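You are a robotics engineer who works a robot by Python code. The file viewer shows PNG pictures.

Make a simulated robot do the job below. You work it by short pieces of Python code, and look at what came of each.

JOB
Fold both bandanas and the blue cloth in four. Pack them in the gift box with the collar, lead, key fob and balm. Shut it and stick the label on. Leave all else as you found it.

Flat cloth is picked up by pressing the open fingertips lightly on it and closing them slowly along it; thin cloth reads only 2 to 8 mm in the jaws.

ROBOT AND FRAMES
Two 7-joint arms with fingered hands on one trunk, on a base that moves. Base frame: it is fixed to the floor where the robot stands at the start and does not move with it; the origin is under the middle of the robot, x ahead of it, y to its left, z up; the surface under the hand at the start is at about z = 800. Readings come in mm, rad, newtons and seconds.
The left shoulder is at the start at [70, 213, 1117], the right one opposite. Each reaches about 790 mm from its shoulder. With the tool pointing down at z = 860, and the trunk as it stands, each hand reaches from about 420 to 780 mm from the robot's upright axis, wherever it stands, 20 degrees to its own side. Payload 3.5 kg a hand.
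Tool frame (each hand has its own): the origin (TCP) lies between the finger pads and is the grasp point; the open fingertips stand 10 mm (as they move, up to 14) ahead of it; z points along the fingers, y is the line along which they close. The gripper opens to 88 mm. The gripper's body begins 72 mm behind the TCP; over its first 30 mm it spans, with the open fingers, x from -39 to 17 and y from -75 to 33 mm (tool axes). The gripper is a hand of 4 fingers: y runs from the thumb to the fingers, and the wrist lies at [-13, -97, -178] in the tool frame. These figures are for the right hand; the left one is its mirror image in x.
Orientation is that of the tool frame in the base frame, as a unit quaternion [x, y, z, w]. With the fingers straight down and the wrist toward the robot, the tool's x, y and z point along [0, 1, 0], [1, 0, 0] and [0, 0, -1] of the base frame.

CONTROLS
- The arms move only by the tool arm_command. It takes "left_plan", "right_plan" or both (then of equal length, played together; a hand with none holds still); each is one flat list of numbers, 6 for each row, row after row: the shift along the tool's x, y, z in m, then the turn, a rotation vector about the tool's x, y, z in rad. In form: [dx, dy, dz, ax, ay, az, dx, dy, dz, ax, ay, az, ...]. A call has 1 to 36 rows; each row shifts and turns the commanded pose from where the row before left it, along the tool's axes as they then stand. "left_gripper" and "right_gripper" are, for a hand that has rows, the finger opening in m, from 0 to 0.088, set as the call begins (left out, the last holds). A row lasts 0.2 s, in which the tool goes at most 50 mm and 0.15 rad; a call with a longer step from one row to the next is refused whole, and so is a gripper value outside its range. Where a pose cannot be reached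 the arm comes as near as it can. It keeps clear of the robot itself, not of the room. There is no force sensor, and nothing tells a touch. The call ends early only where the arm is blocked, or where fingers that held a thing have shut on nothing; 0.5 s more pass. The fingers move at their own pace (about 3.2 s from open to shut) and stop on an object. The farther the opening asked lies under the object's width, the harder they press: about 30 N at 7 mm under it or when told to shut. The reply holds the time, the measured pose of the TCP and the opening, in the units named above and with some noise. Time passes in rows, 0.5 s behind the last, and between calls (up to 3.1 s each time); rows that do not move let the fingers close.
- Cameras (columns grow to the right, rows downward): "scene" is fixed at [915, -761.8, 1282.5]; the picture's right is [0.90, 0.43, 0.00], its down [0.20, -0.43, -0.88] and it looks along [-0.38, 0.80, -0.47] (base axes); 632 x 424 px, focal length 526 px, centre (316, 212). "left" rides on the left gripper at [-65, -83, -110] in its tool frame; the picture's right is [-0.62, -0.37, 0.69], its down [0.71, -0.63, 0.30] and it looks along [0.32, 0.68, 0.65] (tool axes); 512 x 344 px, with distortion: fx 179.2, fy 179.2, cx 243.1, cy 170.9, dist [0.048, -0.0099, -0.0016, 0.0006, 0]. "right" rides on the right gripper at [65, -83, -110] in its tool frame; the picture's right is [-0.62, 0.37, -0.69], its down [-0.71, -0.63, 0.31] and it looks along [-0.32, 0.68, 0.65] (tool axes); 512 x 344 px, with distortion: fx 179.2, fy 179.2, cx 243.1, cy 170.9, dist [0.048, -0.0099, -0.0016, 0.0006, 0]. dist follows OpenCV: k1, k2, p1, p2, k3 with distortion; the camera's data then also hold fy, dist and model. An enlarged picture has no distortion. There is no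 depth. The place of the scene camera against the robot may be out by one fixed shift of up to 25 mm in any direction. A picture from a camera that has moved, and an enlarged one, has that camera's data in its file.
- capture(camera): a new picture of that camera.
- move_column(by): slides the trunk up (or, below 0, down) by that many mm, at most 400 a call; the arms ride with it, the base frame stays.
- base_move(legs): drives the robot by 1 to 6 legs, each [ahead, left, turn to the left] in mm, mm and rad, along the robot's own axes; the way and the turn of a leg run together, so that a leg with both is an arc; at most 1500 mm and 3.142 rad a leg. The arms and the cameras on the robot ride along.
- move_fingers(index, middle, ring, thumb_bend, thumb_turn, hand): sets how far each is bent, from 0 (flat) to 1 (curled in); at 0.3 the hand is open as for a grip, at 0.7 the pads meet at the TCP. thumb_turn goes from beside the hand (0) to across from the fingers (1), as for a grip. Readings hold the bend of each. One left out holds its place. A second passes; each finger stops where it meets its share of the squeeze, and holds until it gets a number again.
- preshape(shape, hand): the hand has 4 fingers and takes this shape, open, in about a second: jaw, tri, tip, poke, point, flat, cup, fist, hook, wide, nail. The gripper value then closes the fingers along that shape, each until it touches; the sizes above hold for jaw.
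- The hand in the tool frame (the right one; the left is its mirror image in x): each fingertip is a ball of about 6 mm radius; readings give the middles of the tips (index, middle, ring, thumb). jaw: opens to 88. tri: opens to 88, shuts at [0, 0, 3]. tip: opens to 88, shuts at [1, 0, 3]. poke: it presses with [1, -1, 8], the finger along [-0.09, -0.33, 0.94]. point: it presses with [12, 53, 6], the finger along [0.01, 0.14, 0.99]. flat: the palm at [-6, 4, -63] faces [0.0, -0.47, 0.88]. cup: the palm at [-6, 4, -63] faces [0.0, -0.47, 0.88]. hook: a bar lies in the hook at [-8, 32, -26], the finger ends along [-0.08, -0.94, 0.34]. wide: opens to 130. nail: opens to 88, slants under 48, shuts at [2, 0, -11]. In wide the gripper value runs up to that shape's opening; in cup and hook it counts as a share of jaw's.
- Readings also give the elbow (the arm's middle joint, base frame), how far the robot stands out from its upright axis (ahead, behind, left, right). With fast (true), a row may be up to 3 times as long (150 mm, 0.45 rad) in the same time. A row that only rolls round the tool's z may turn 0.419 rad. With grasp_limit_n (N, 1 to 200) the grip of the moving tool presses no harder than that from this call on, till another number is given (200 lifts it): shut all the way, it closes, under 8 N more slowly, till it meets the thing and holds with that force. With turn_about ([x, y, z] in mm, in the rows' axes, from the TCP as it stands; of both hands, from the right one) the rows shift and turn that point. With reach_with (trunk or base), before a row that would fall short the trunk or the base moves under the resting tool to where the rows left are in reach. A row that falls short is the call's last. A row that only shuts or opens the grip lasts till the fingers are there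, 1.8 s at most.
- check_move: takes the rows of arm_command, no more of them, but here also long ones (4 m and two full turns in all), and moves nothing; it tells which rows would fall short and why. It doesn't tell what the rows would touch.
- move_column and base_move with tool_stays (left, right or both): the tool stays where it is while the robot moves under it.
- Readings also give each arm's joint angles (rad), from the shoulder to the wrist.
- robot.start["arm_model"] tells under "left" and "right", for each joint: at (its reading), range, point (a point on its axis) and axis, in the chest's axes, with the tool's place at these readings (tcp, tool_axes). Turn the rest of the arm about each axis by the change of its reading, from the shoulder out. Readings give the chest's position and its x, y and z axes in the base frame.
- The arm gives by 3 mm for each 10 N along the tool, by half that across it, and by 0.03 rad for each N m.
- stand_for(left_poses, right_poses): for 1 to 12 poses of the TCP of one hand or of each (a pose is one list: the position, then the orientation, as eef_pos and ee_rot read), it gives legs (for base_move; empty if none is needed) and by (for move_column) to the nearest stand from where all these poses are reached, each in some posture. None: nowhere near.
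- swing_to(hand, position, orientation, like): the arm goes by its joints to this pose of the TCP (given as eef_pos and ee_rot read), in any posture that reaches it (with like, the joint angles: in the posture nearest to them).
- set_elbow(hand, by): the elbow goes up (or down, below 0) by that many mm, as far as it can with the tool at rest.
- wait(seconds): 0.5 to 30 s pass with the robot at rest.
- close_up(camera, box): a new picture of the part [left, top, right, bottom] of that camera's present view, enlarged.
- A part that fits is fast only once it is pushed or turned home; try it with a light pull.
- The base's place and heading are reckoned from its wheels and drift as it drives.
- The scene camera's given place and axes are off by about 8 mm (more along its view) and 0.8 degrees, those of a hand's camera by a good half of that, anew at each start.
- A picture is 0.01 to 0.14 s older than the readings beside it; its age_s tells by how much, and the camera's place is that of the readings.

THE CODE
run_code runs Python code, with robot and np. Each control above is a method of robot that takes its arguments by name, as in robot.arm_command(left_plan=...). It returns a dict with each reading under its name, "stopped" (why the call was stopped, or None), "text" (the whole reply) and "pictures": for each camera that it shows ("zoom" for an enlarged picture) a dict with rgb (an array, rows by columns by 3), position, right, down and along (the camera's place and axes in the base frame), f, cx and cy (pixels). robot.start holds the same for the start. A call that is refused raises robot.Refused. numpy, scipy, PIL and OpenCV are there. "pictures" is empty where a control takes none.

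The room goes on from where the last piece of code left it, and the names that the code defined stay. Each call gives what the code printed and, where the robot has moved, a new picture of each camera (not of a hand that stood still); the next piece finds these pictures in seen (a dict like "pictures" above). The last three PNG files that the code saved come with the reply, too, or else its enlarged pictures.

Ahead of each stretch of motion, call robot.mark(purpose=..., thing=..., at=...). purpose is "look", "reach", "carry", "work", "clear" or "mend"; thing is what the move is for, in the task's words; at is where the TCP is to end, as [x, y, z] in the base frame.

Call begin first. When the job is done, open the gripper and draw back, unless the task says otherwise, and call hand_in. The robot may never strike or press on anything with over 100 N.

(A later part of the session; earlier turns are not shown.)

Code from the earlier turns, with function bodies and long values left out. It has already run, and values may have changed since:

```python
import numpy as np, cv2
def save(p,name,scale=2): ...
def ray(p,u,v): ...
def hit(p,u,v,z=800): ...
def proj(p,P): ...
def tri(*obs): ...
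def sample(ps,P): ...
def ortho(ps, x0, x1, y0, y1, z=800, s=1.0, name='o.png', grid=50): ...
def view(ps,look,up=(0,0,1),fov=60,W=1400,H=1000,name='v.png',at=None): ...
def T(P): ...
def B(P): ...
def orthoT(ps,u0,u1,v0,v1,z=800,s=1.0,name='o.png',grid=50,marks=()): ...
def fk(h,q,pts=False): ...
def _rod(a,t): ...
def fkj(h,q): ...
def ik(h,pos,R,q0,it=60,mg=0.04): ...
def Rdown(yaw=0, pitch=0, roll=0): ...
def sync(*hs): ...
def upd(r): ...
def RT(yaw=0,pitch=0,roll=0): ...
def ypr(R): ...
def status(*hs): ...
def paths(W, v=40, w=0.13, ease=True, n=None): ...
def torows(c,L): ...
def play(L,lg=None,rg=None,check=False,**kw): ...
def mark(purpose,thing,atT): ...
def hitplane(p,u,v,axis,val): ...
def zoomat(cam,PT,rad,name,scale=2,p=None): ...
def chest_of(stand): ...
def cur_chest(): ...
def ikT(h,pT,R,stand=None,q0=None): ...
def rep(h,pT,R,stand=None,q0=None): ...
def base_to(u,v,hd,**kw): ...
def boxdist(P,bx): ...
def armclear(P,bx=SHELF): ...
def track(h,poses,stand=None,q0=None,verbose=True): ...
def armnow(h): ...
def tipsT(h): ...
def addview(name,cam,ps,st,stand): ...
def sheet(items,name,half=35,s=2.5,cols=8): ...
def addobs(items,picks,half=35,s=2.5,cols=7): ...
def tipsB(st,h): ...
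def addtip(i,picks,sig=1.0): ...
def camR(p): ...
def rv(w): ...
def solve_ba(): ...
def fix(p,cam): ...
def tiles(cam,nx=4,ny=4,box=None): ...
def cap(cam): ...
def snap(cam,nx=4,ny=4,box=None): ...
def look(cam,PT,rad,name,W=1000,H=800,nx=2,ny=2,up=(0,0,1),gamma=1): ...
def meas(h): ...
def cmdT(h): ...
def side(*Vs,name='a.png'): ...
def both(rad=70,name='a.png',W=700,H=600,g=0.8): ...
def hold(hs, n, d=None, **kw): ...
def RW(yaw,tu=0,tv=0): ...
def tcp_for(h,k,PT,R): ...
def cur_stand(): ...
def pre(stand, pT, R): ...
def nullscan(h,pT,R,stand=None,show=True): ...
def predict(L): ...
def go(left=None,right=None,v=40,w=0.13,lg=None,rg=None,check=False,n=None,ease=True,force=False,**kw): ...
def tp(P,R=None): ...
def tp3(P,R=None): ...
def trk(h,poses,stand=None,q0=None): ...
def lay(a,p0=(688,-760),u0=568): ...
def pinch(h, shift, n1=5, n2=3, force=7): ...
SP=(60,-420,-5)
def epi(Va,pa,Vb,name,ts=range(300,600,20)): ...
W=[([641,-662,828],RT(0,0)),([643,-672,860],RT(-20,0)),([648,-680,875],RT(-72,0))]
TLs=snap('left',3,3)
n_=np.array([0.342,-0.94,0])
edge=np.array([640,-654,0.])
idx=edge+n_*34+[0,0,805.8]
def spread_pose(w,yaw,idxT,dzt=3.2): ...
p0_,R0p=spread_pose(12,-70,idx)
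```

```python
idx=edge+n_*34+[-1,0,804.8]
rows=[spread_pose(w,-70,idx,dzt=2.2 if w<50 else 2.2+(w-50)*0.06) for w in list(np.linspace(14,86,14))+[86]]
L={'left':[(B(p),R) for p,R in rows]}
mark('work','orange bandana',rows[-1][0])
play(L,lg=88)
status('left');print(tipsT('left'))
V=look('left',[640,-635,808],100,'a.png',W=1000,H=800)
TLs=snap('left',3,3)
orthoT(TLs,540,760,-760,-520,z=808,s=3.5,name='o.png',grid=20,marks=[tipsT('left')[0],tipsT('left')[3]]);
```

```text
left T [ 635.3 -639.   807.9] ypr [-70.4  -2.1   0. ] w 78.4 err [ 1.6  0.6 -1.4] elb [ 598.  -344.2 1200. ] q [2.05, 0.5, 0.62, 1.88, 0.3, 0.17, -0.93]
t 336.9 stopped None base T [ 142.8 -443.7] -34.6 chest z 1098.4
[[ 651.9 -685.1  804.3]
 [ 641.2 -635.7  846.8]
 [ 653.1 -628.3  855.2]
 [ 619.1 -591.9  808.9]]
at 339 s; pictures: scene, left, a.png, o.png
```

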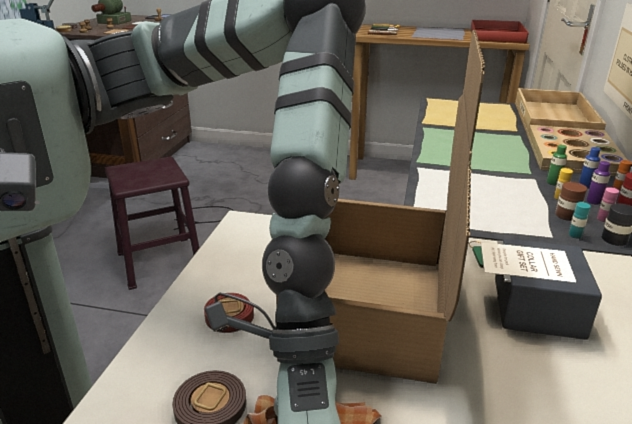

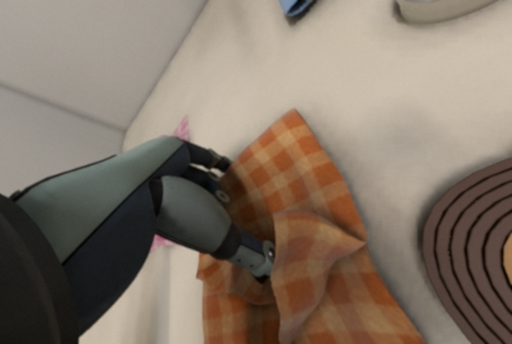

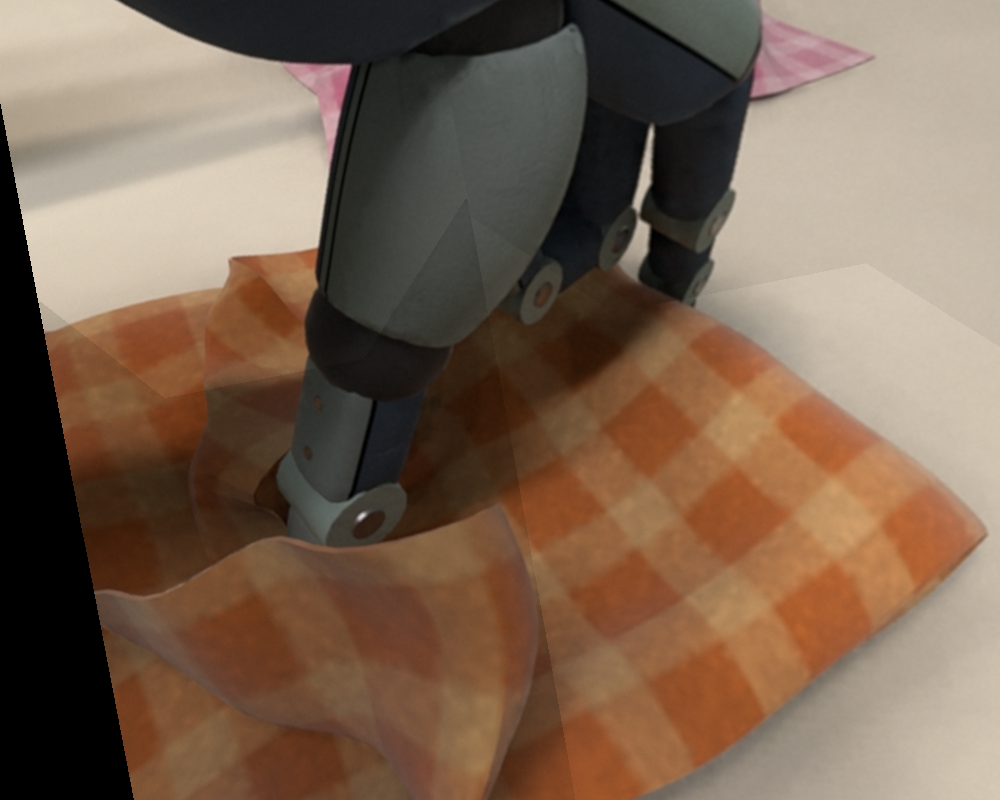

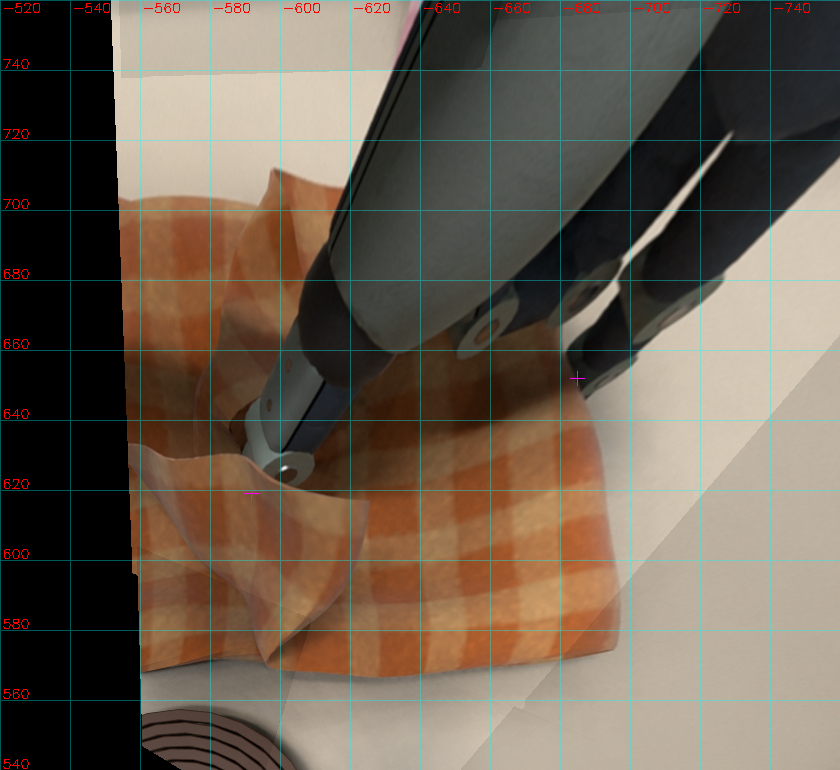

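```python
W=[([630,-626,822],RT(-72,0)),([628,-622,848],RT(-74,0)),([638,-645,872],RT(-76,0))]
mark('work','orange bandana',W[-1][0])
go(left=W,v=[12,18,22])
status('left');print(tipsT('left'))
V=look('left',[640,-625,808],105,'a.png',W=1000,H=800)
TLs=snap('left',3,3)
orthoT(TLs,540,760,-740,-510,z=808,s=3.5,name='o.png',grid=20,marks=[tipsT('left')[0],tipsT('left')[3]]);
V1=look('scene',[640,-550,820],100,'b.png',W=900,H=500,nx=2,ny=2)
```

```text
left T [ 639.4 -644.5  871.1] ypr [-76.1   0.1  -0.2] w 78.4 err [ 1.4  0.5 -0.9] elb [ 584.9 -320.9 1234.2] q [2.2, 0.55, 0.63, 1.9, 0.3, 0.01, -0.99]
t 340.7 stopped None base T [ 142.8 -443.7] -34.6 chest z 1098.4
[[ 651.3 -692.1  869.4]
 [ 645.4 -640.2  909.9]
 [ 658.  -633.7  918.1]
 [ 627.9 -596.   870.2]]
at 344 s; pictures: scene, left, a.png, o.png, b.png
```

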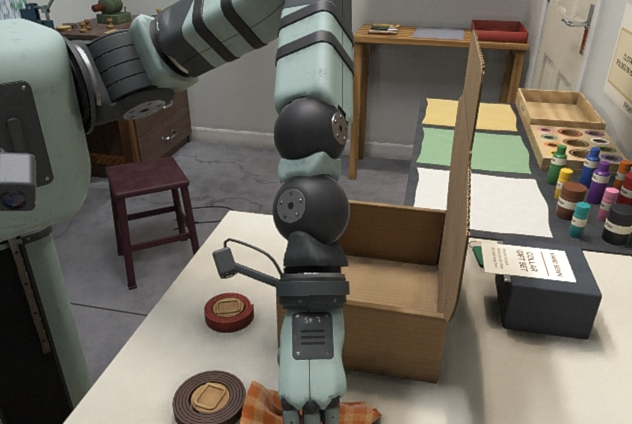

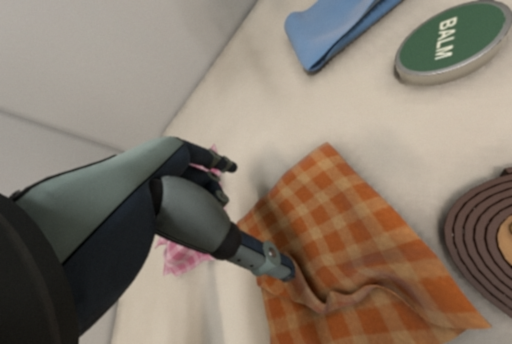

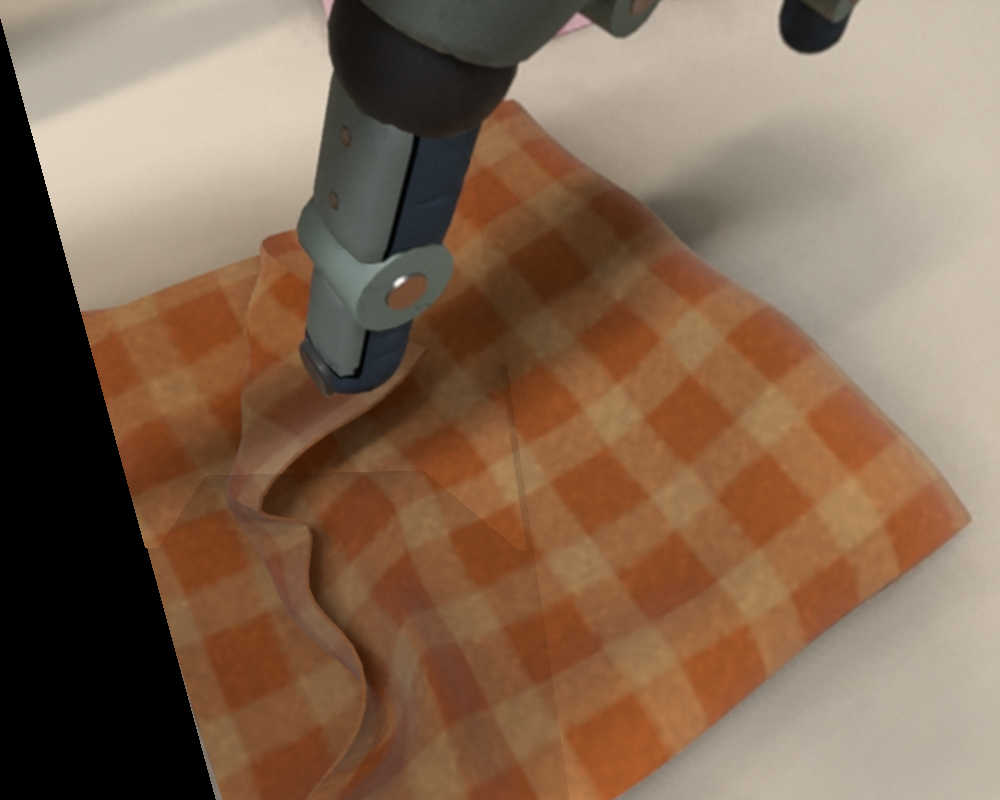

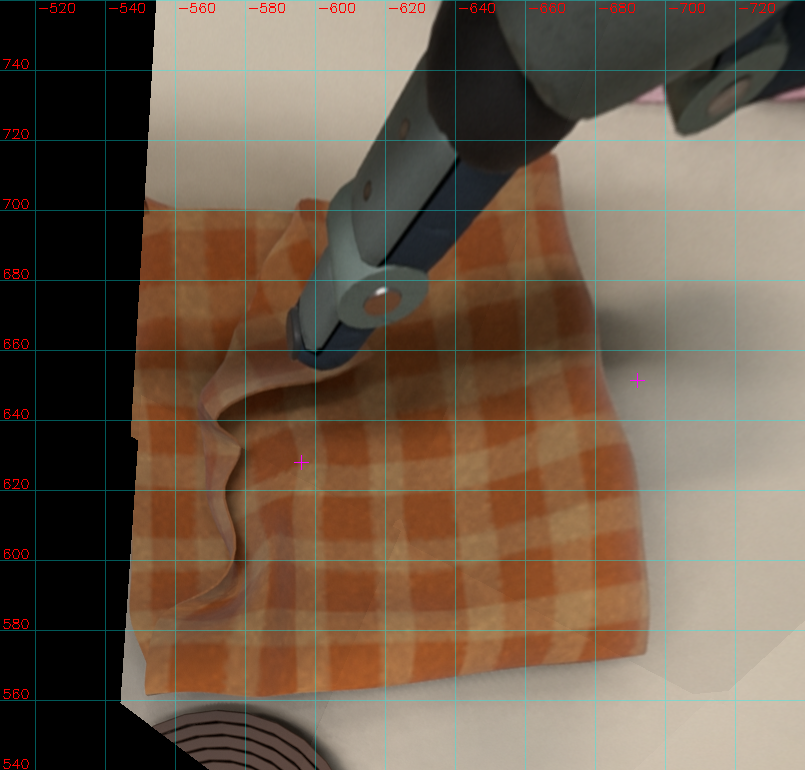

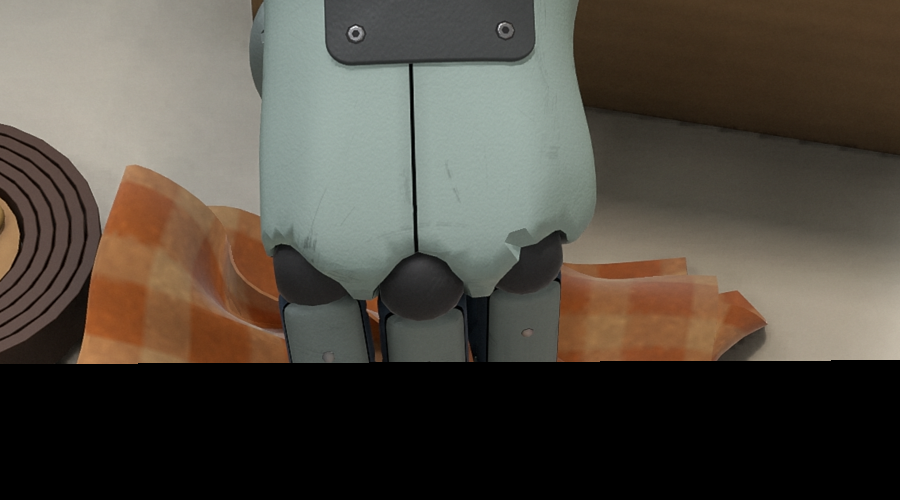

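```python
n_=np.array([0.186,-0.983,0]);cr=np.array([639,-686,0.])
Rl=RT(-79,-1)
pc=cr-n_*25.5
mark('reach','orange bandana',pc+[0,0,806])
go(left=[(pc+[0,0,832],Rl),(pc+[0,0,806],Rl)],v=[16,9],lg=60)
status('left');print(tipsT('left'))
V=look('left',[636,-655,806],85,'a.png',W=1000,H=800)
```

```text
left T [ 635.  -661.7  807.9] ypr [-79.1  -0.9  -0. ] w 59.2 err [ 0.7 -0.8  1.9] elb [ 598.1 -356.7 1193. ] q [2.01, 0.47, 0.63, 1.78, 0.23, 0.06, -1.07]
t 346.2 stopped None base T [ 142.8 -443.7] -34.6 chest z 1099.1
[[ 641.5 -696.6  804.3]
 [ 640.7 -658.   848.4]
 [ 654.1 -652.8  855.1]
 [ 629.2 -625.4  807. ]]
at 346 s; pictures: scene, left, a.png
```

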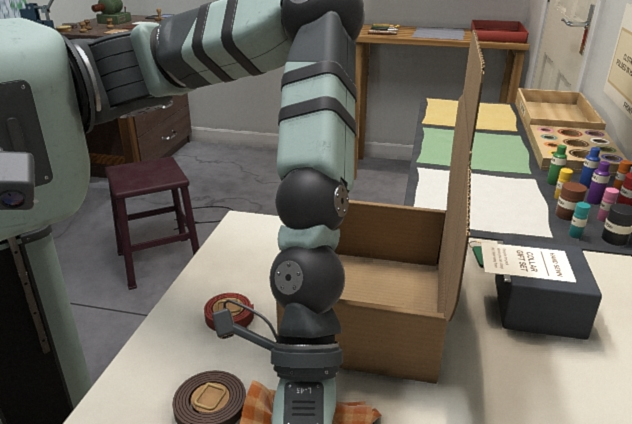

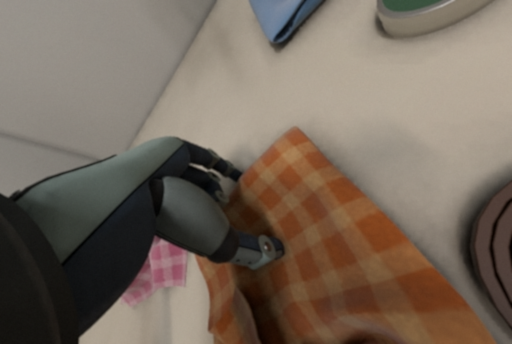

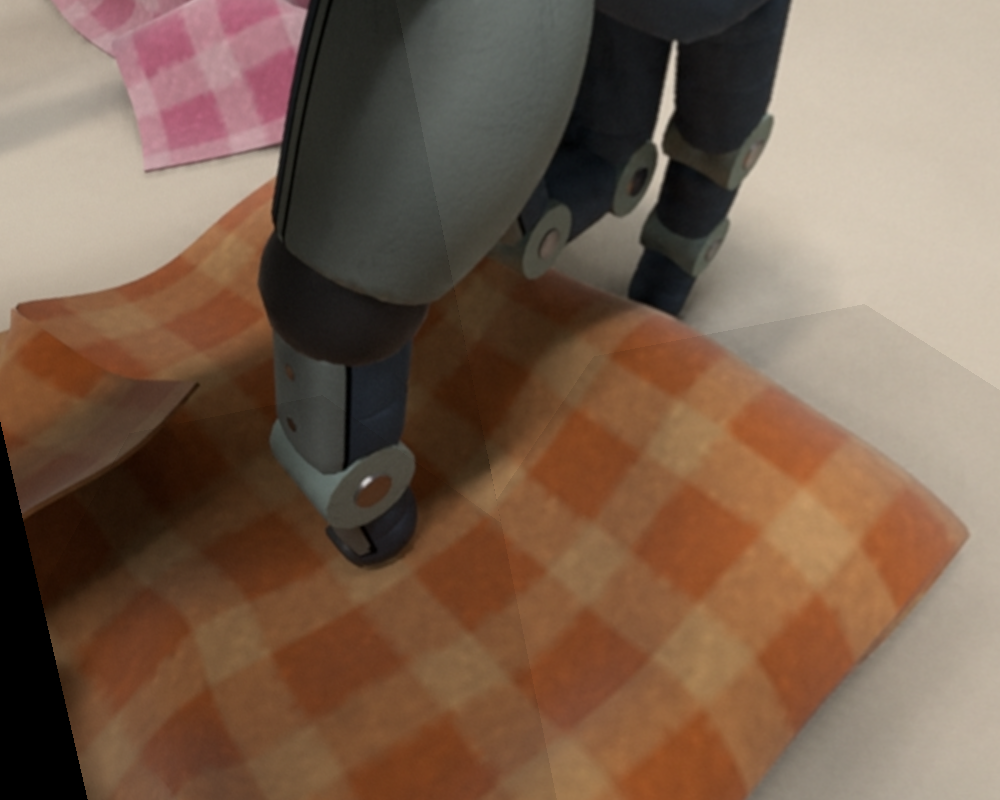

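```python
mark('reach','orange bandana',pc-n_*27+[0,0,807.5])
pinch('left',-n_*27+[0,0,1.5],n1=12,n2=4)
status('left');print(tipsT('left'))
V=look('left',[632,-635,812],90,'a.png',W=1000,H=800)
V1=look('scene',[640,-570,820],100,'b.png',W=900,H=500,nx=2,ny=2)
```

```text
left T [ 630.4 -635.4  809.8] ypr [-79.   -0.7  -0.1] w 0.0 err [ 1.2 -1.   2.3] elb [ 599.4 -332.4 1198. ] q [2.05, 0.54, 0.59, 1.88, 0.21, 0.09, -1.11]
t 349.9 stopped None base T [ 142.8 -443.7] -34.6 chest z 1099.0
[[ 629.8 -639.2  806.4]
 [ 636.3 -631.9  855.7]
 [ 650.3 -625.6  862. ]
 [ 628.6 -624.7  806.9]]
at 350 s; pictures: scene, left, a.png, b.png
```

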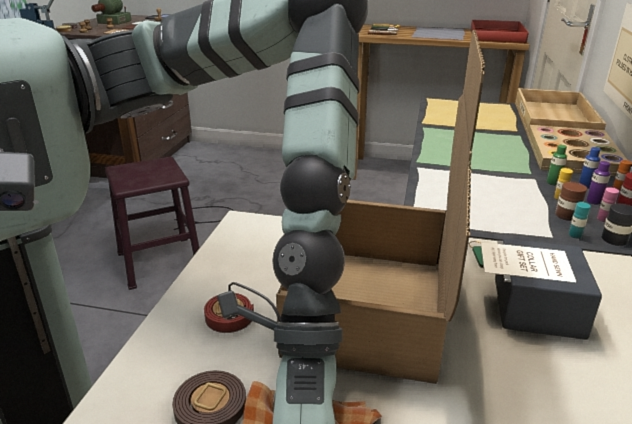

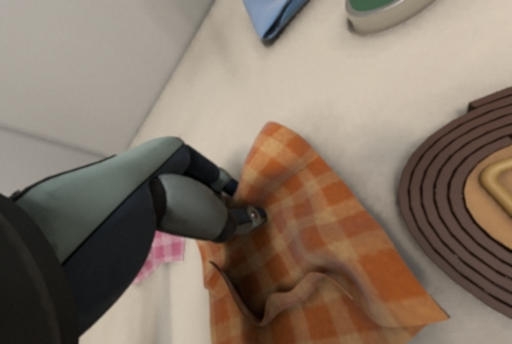

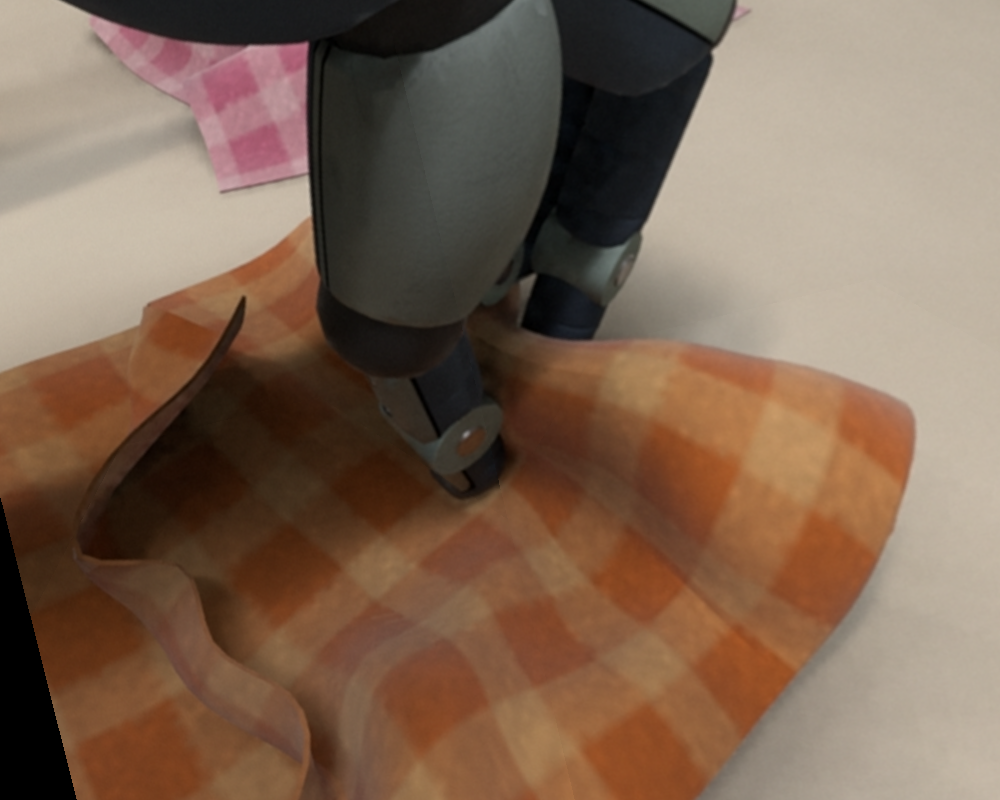

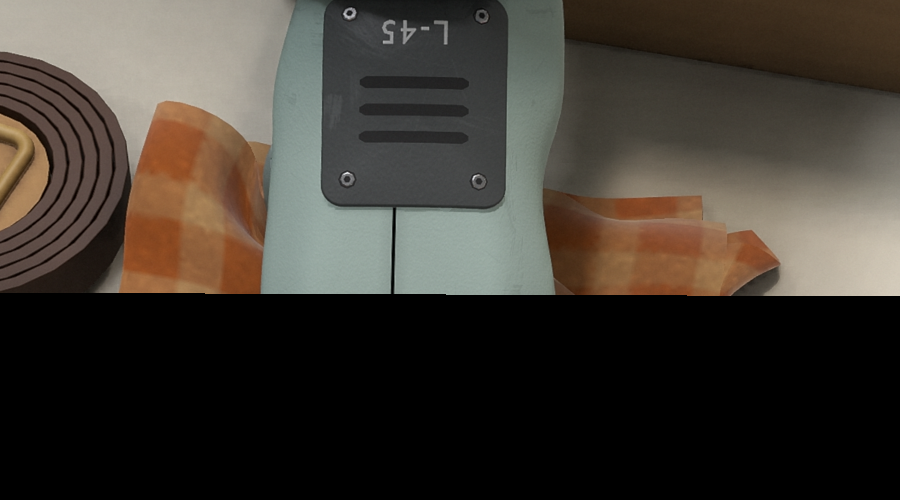

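```python
mark('carry','orange bandana',[626,-608,880])
go(left=[([630,-632,826],Rl),([627,-610,880],RT(-82,0))],v=[9,16],lg=0,grasp_limit_n=20)
status('left');print(tipsT('left'))
V=look('left',[627,-600,850],110,'a.png',W=1000,H=800)
V1=look('scene',[630,-590,860],100,'b.png',W=900,H=700,nx=2,ny=2)
```

```text
left T [ 628.5 -608.6  878.3] ypr [-82.2  -0.   -0.1] w 0.0 err [ 1.5  1.4 -1.7] elb [ 581.5 -281.9 1236.8] q [2.28, 0.67, 0.58, 2.0, 0.3, -0.04, -1.13]
t 351.8 stopped None base T [ 142.8 -443.7] -34.6 chest z 1098.2
[[ 627.7 -611.8  875.7]
 [ 635.2 -605.7  927.4]
 [ 648.8 -601.8  932.9]
 [ 627.  -599.   875.4]]
at 352 s; pictures: scene, left, a.png, b.png
```

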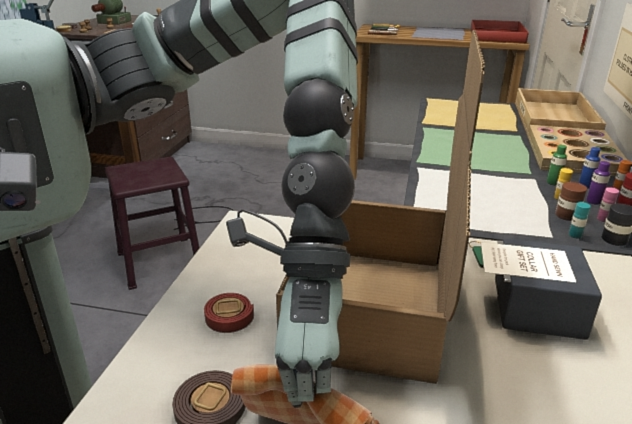

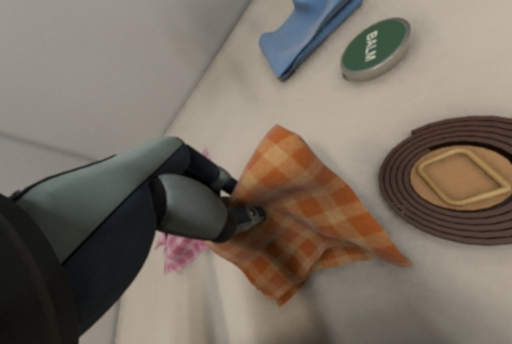

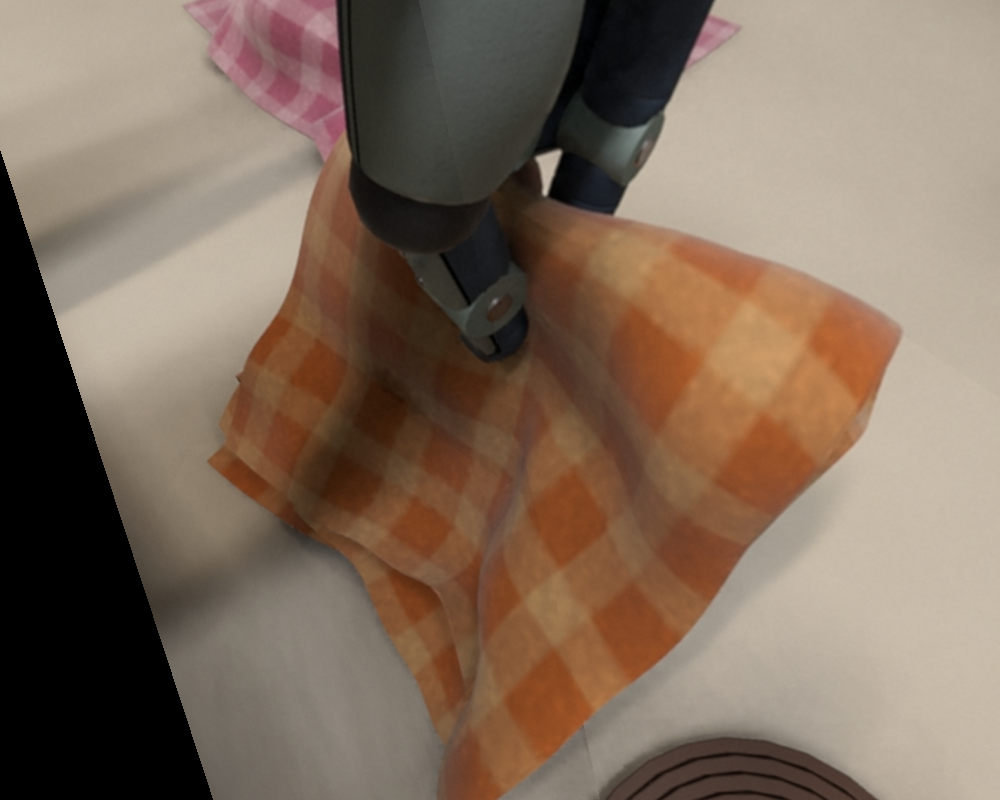

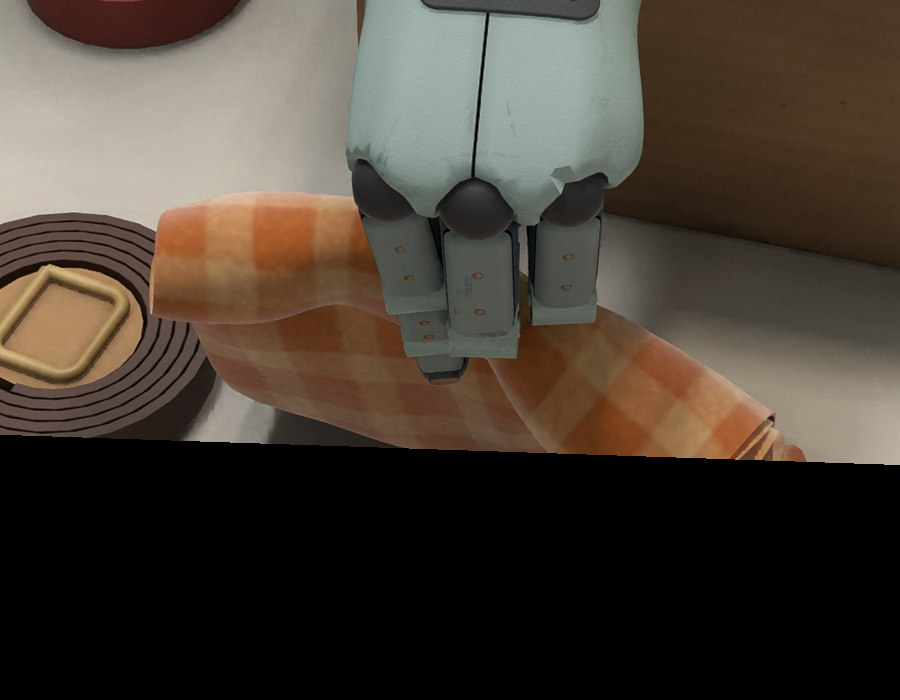

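```python
mark('carry','orange bandana',[612,-590,960])
go(left=[([620,-598,930],RT(-86,0)),([612,-590,960],RT(-90,0))],v=18)
status('left')
V=look('left',[612,-585,920],110,None,W=900,H=800)
V1=look('scene',[612,-585,925],100,None,W=900,H=800,nx=2,ny=2)
side(V,V1)
```

```text
left T [ 613.6 -588.1  959. ] ypr [-90.1   0.2  -0.3] w 0.0 err [ 1.6  1.9 -1. ] elb [ 550.9 -241.1 1272. ] q [2.53, 0.74, 0.57, 2.05, 0.37, -0.3, -1.18]
t 353.4 stopped None base T [ 142.8 -443.7] -34.6 chest z 1098.2
at 355 s; pictures: scene, left, a.png
```

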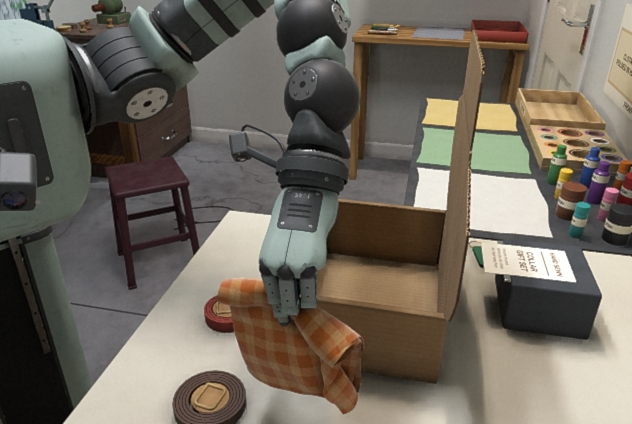

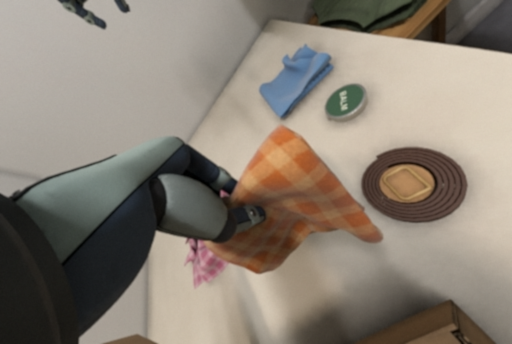

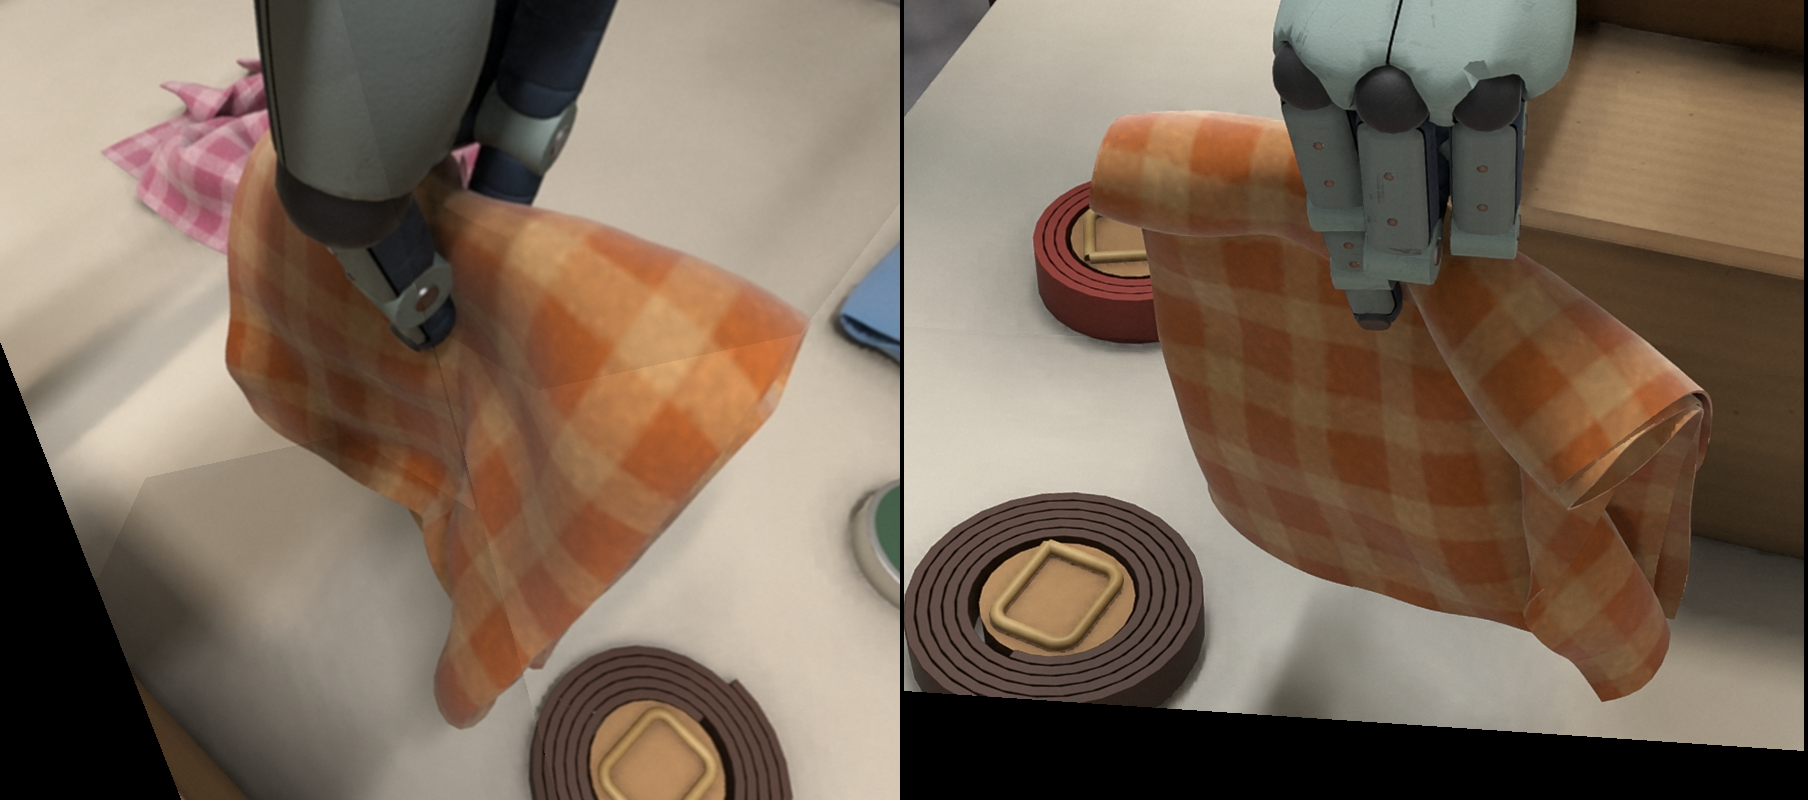

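```python
pp,Rp=pre(SP,[476,-215,1020],RT(-84))
W=[([608,-560,1005],RT(-100,0)),(pp,Rp)]
print(pp,ypr(Rp))
mark('carry','orange bandana',[476,-215,1020])
go(left=W,v=30)
r=base_to(*SP)
status()
V1=look('scene',[476,-230,930],160,'a.png',W=900,H=800,nx=2,ny=2)
```

```text
[ 605.8 -470.9 1020. ] [-113.6   -0.     0. ]
left T [ 478.  -210.2 1017.4] ypr [-83.8   0.2  -0.2] w 0.0 err [0. 0. 0.] elb [ 233.8   26.2 1252. ] q [2.89, 1.02, 0.44, 2.03, 0.68, -0.83, -1.77]
right T [ 684.1 -584.3 1089.1] ypr [ 0.2 19.9 -8.2] w 35.6 err [0. 0. 0.] elb [ 291.8 -678.9 1332. ] q [2.56, 0.15, 0.65, 1.61, 0.69, 0.05, -0.26]
t 358.5 stopped None base T [  64.1 -419.9] -4.7 chest z 1099.4
at 359 s; pictures: scene, right, left, a.png
```

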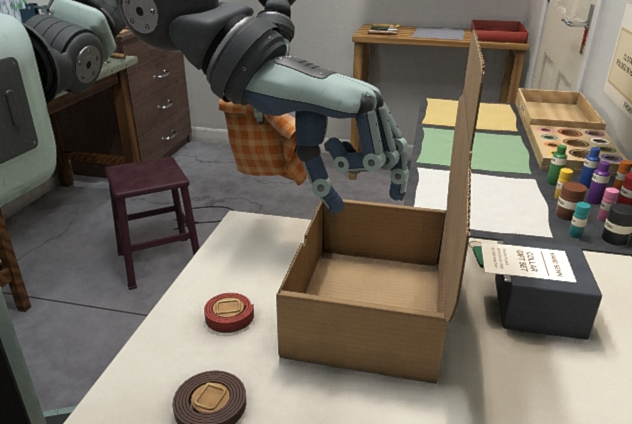

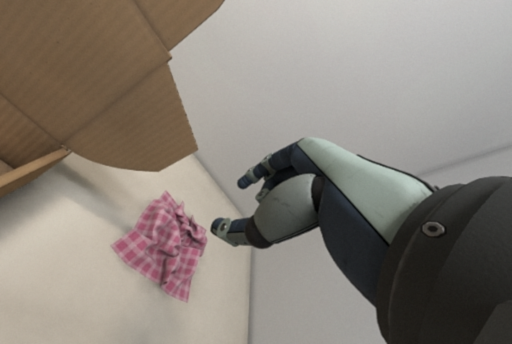

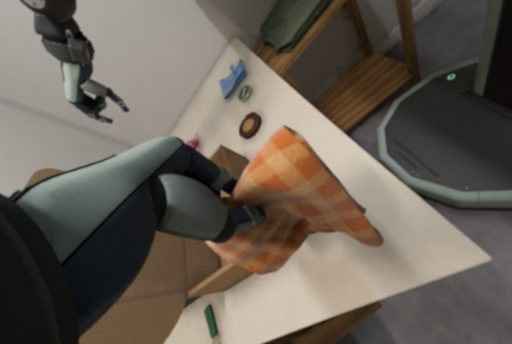

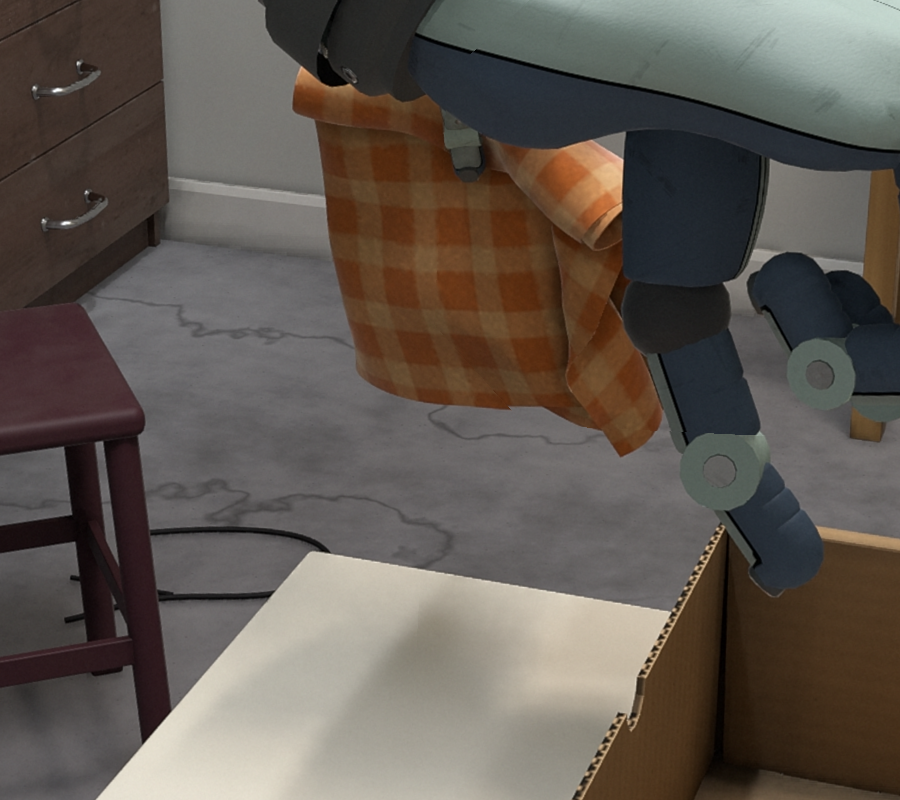

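```python
Rl=RT(-88,0)
W=[([472,-178,945],RT(-85,0)),([472,-195,900],Rl),([472,-240,862],Rl),([472,-278,830],Rl),([472,-296,814],Rl)]
go(left=W,v=20,check=True)
mark('carry','orange bandana',W[-1][0])
go(left=W,v=[28,18,18,16,12])
status('left')
V=look('left',[472,-270,810],110,None,W=900,H=800)
V1=look('scene',[472,-280,815],110,None,W=900,H=800,nx=2,ny=2)
side(V,V1)
```

```text
left {'shelf': 620, 'wing': 282, 'lid': 282} ik miss 0
15 rows: every row is in reach
left T [ 470.5 -296.1  814.6] ypr [-87.9   0.    0.1] w 0.0 err [-1.5 -0.1  0.6] elb [ 350.1  -13.  1180. ] q [2.1, 0.88, 0.61, 2.09, 0.33, -0.26, -1.87]
t 362.6 stopped None base T [  64.1 -419.9] -4.7 chest z 1098.4
at 363 s; pictures: scene, left, a.png
```

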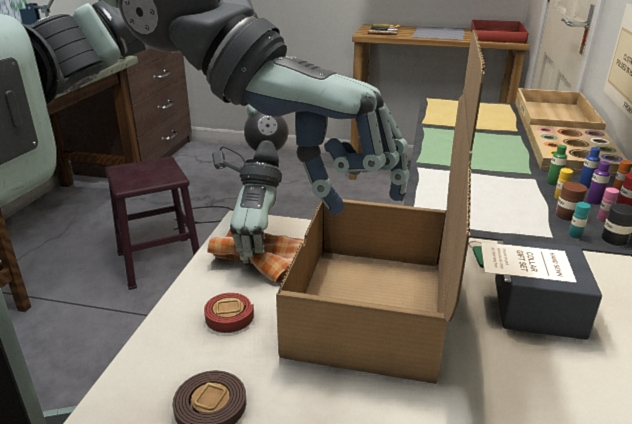

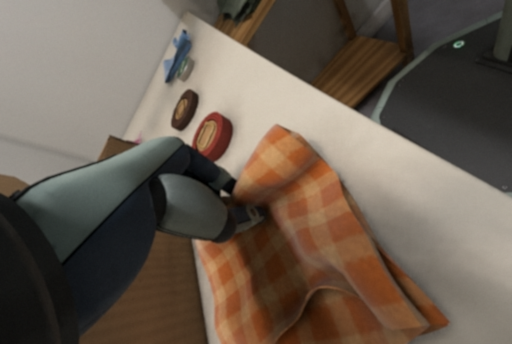

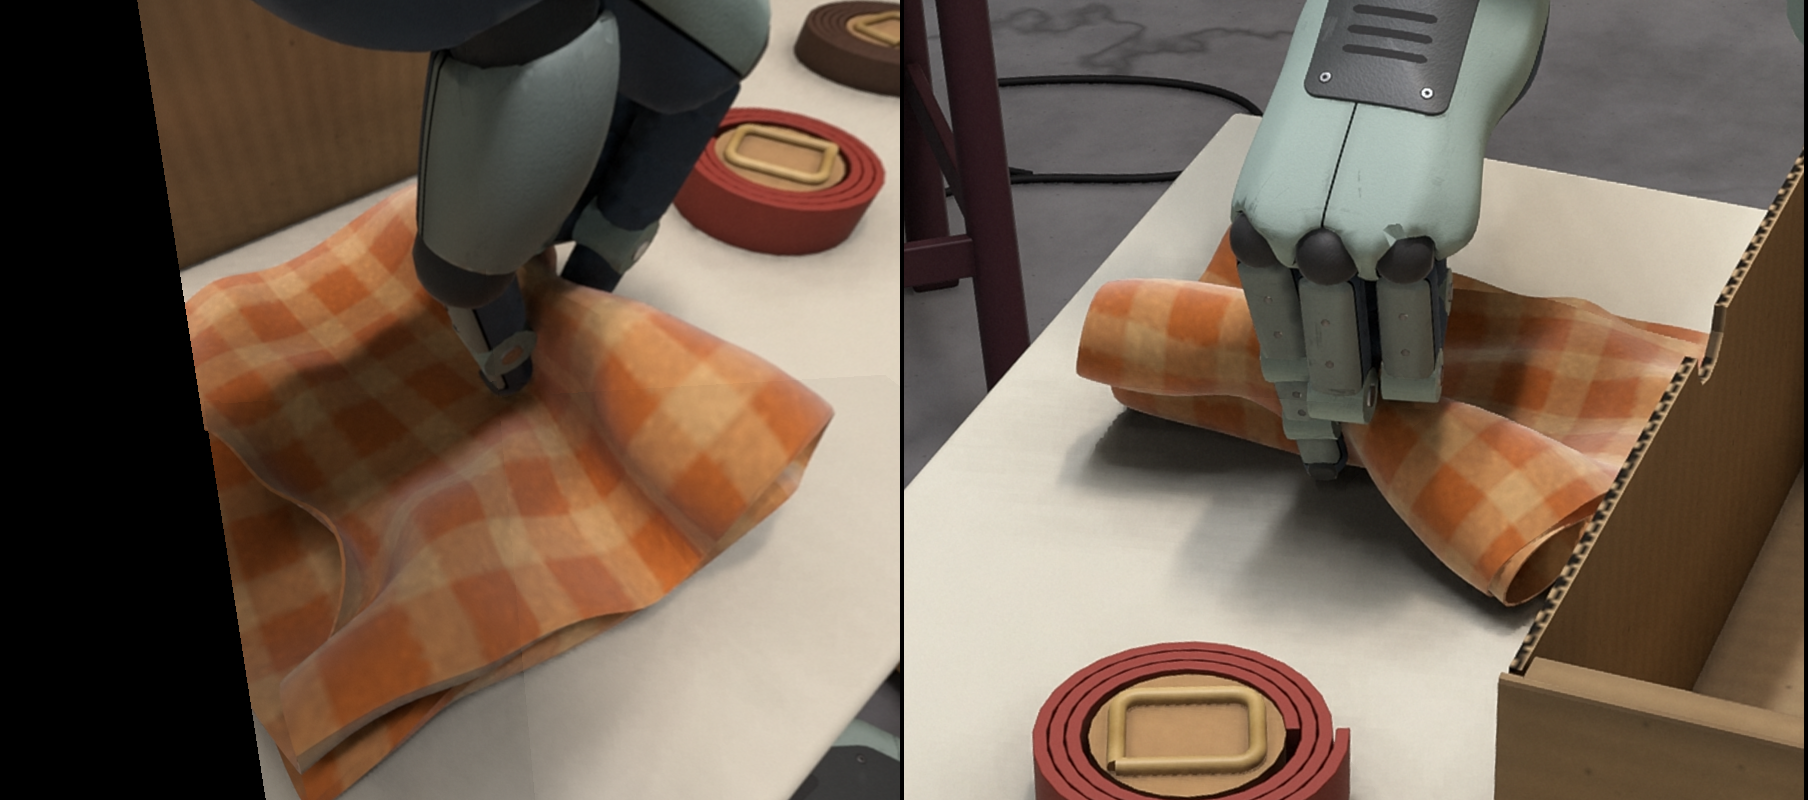

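```python
mark('clear','orange bandana',[472,-330,900])
L={'left':[(B([472,-296-26*min(1,(i+1)/9),814]),Rl) for i in range(10)]}
play(L,lg=55)
Va=look('scene',[472,-290,815],110,None,W=900,H=700,nx=2,ny=2)
go(left=[([472,-326,850],Rl),([474,-318,905],RT(-80,0))],v=[15,25])
status('left')
V1=look('scene',[472,-290,815],110,None,W=900,H=700,nx=2,ny=2)
side(Va,V1)
TLs=snap('left',3,3)
orthoT(TLs,360,590,-400,-160,z=805,s=3.5,name='o.png',grid=20);
```

```text
left T [ 472.3 -317.8  905.9] ypr [-80.2   0.2   0.1] w 54.4 err [-1.7  0.2  0.9] elb [ 321.8  -10.7 1226.1] q [2.36, 0.89, 0.69, 2.2, 0.45, -0.29, -1.54]
t 366.4 stopped None base T [  64.1 -419.9] -4.7 chest z 1098.4
at 366 s; pictures: scene, left, a.png, o.png
```

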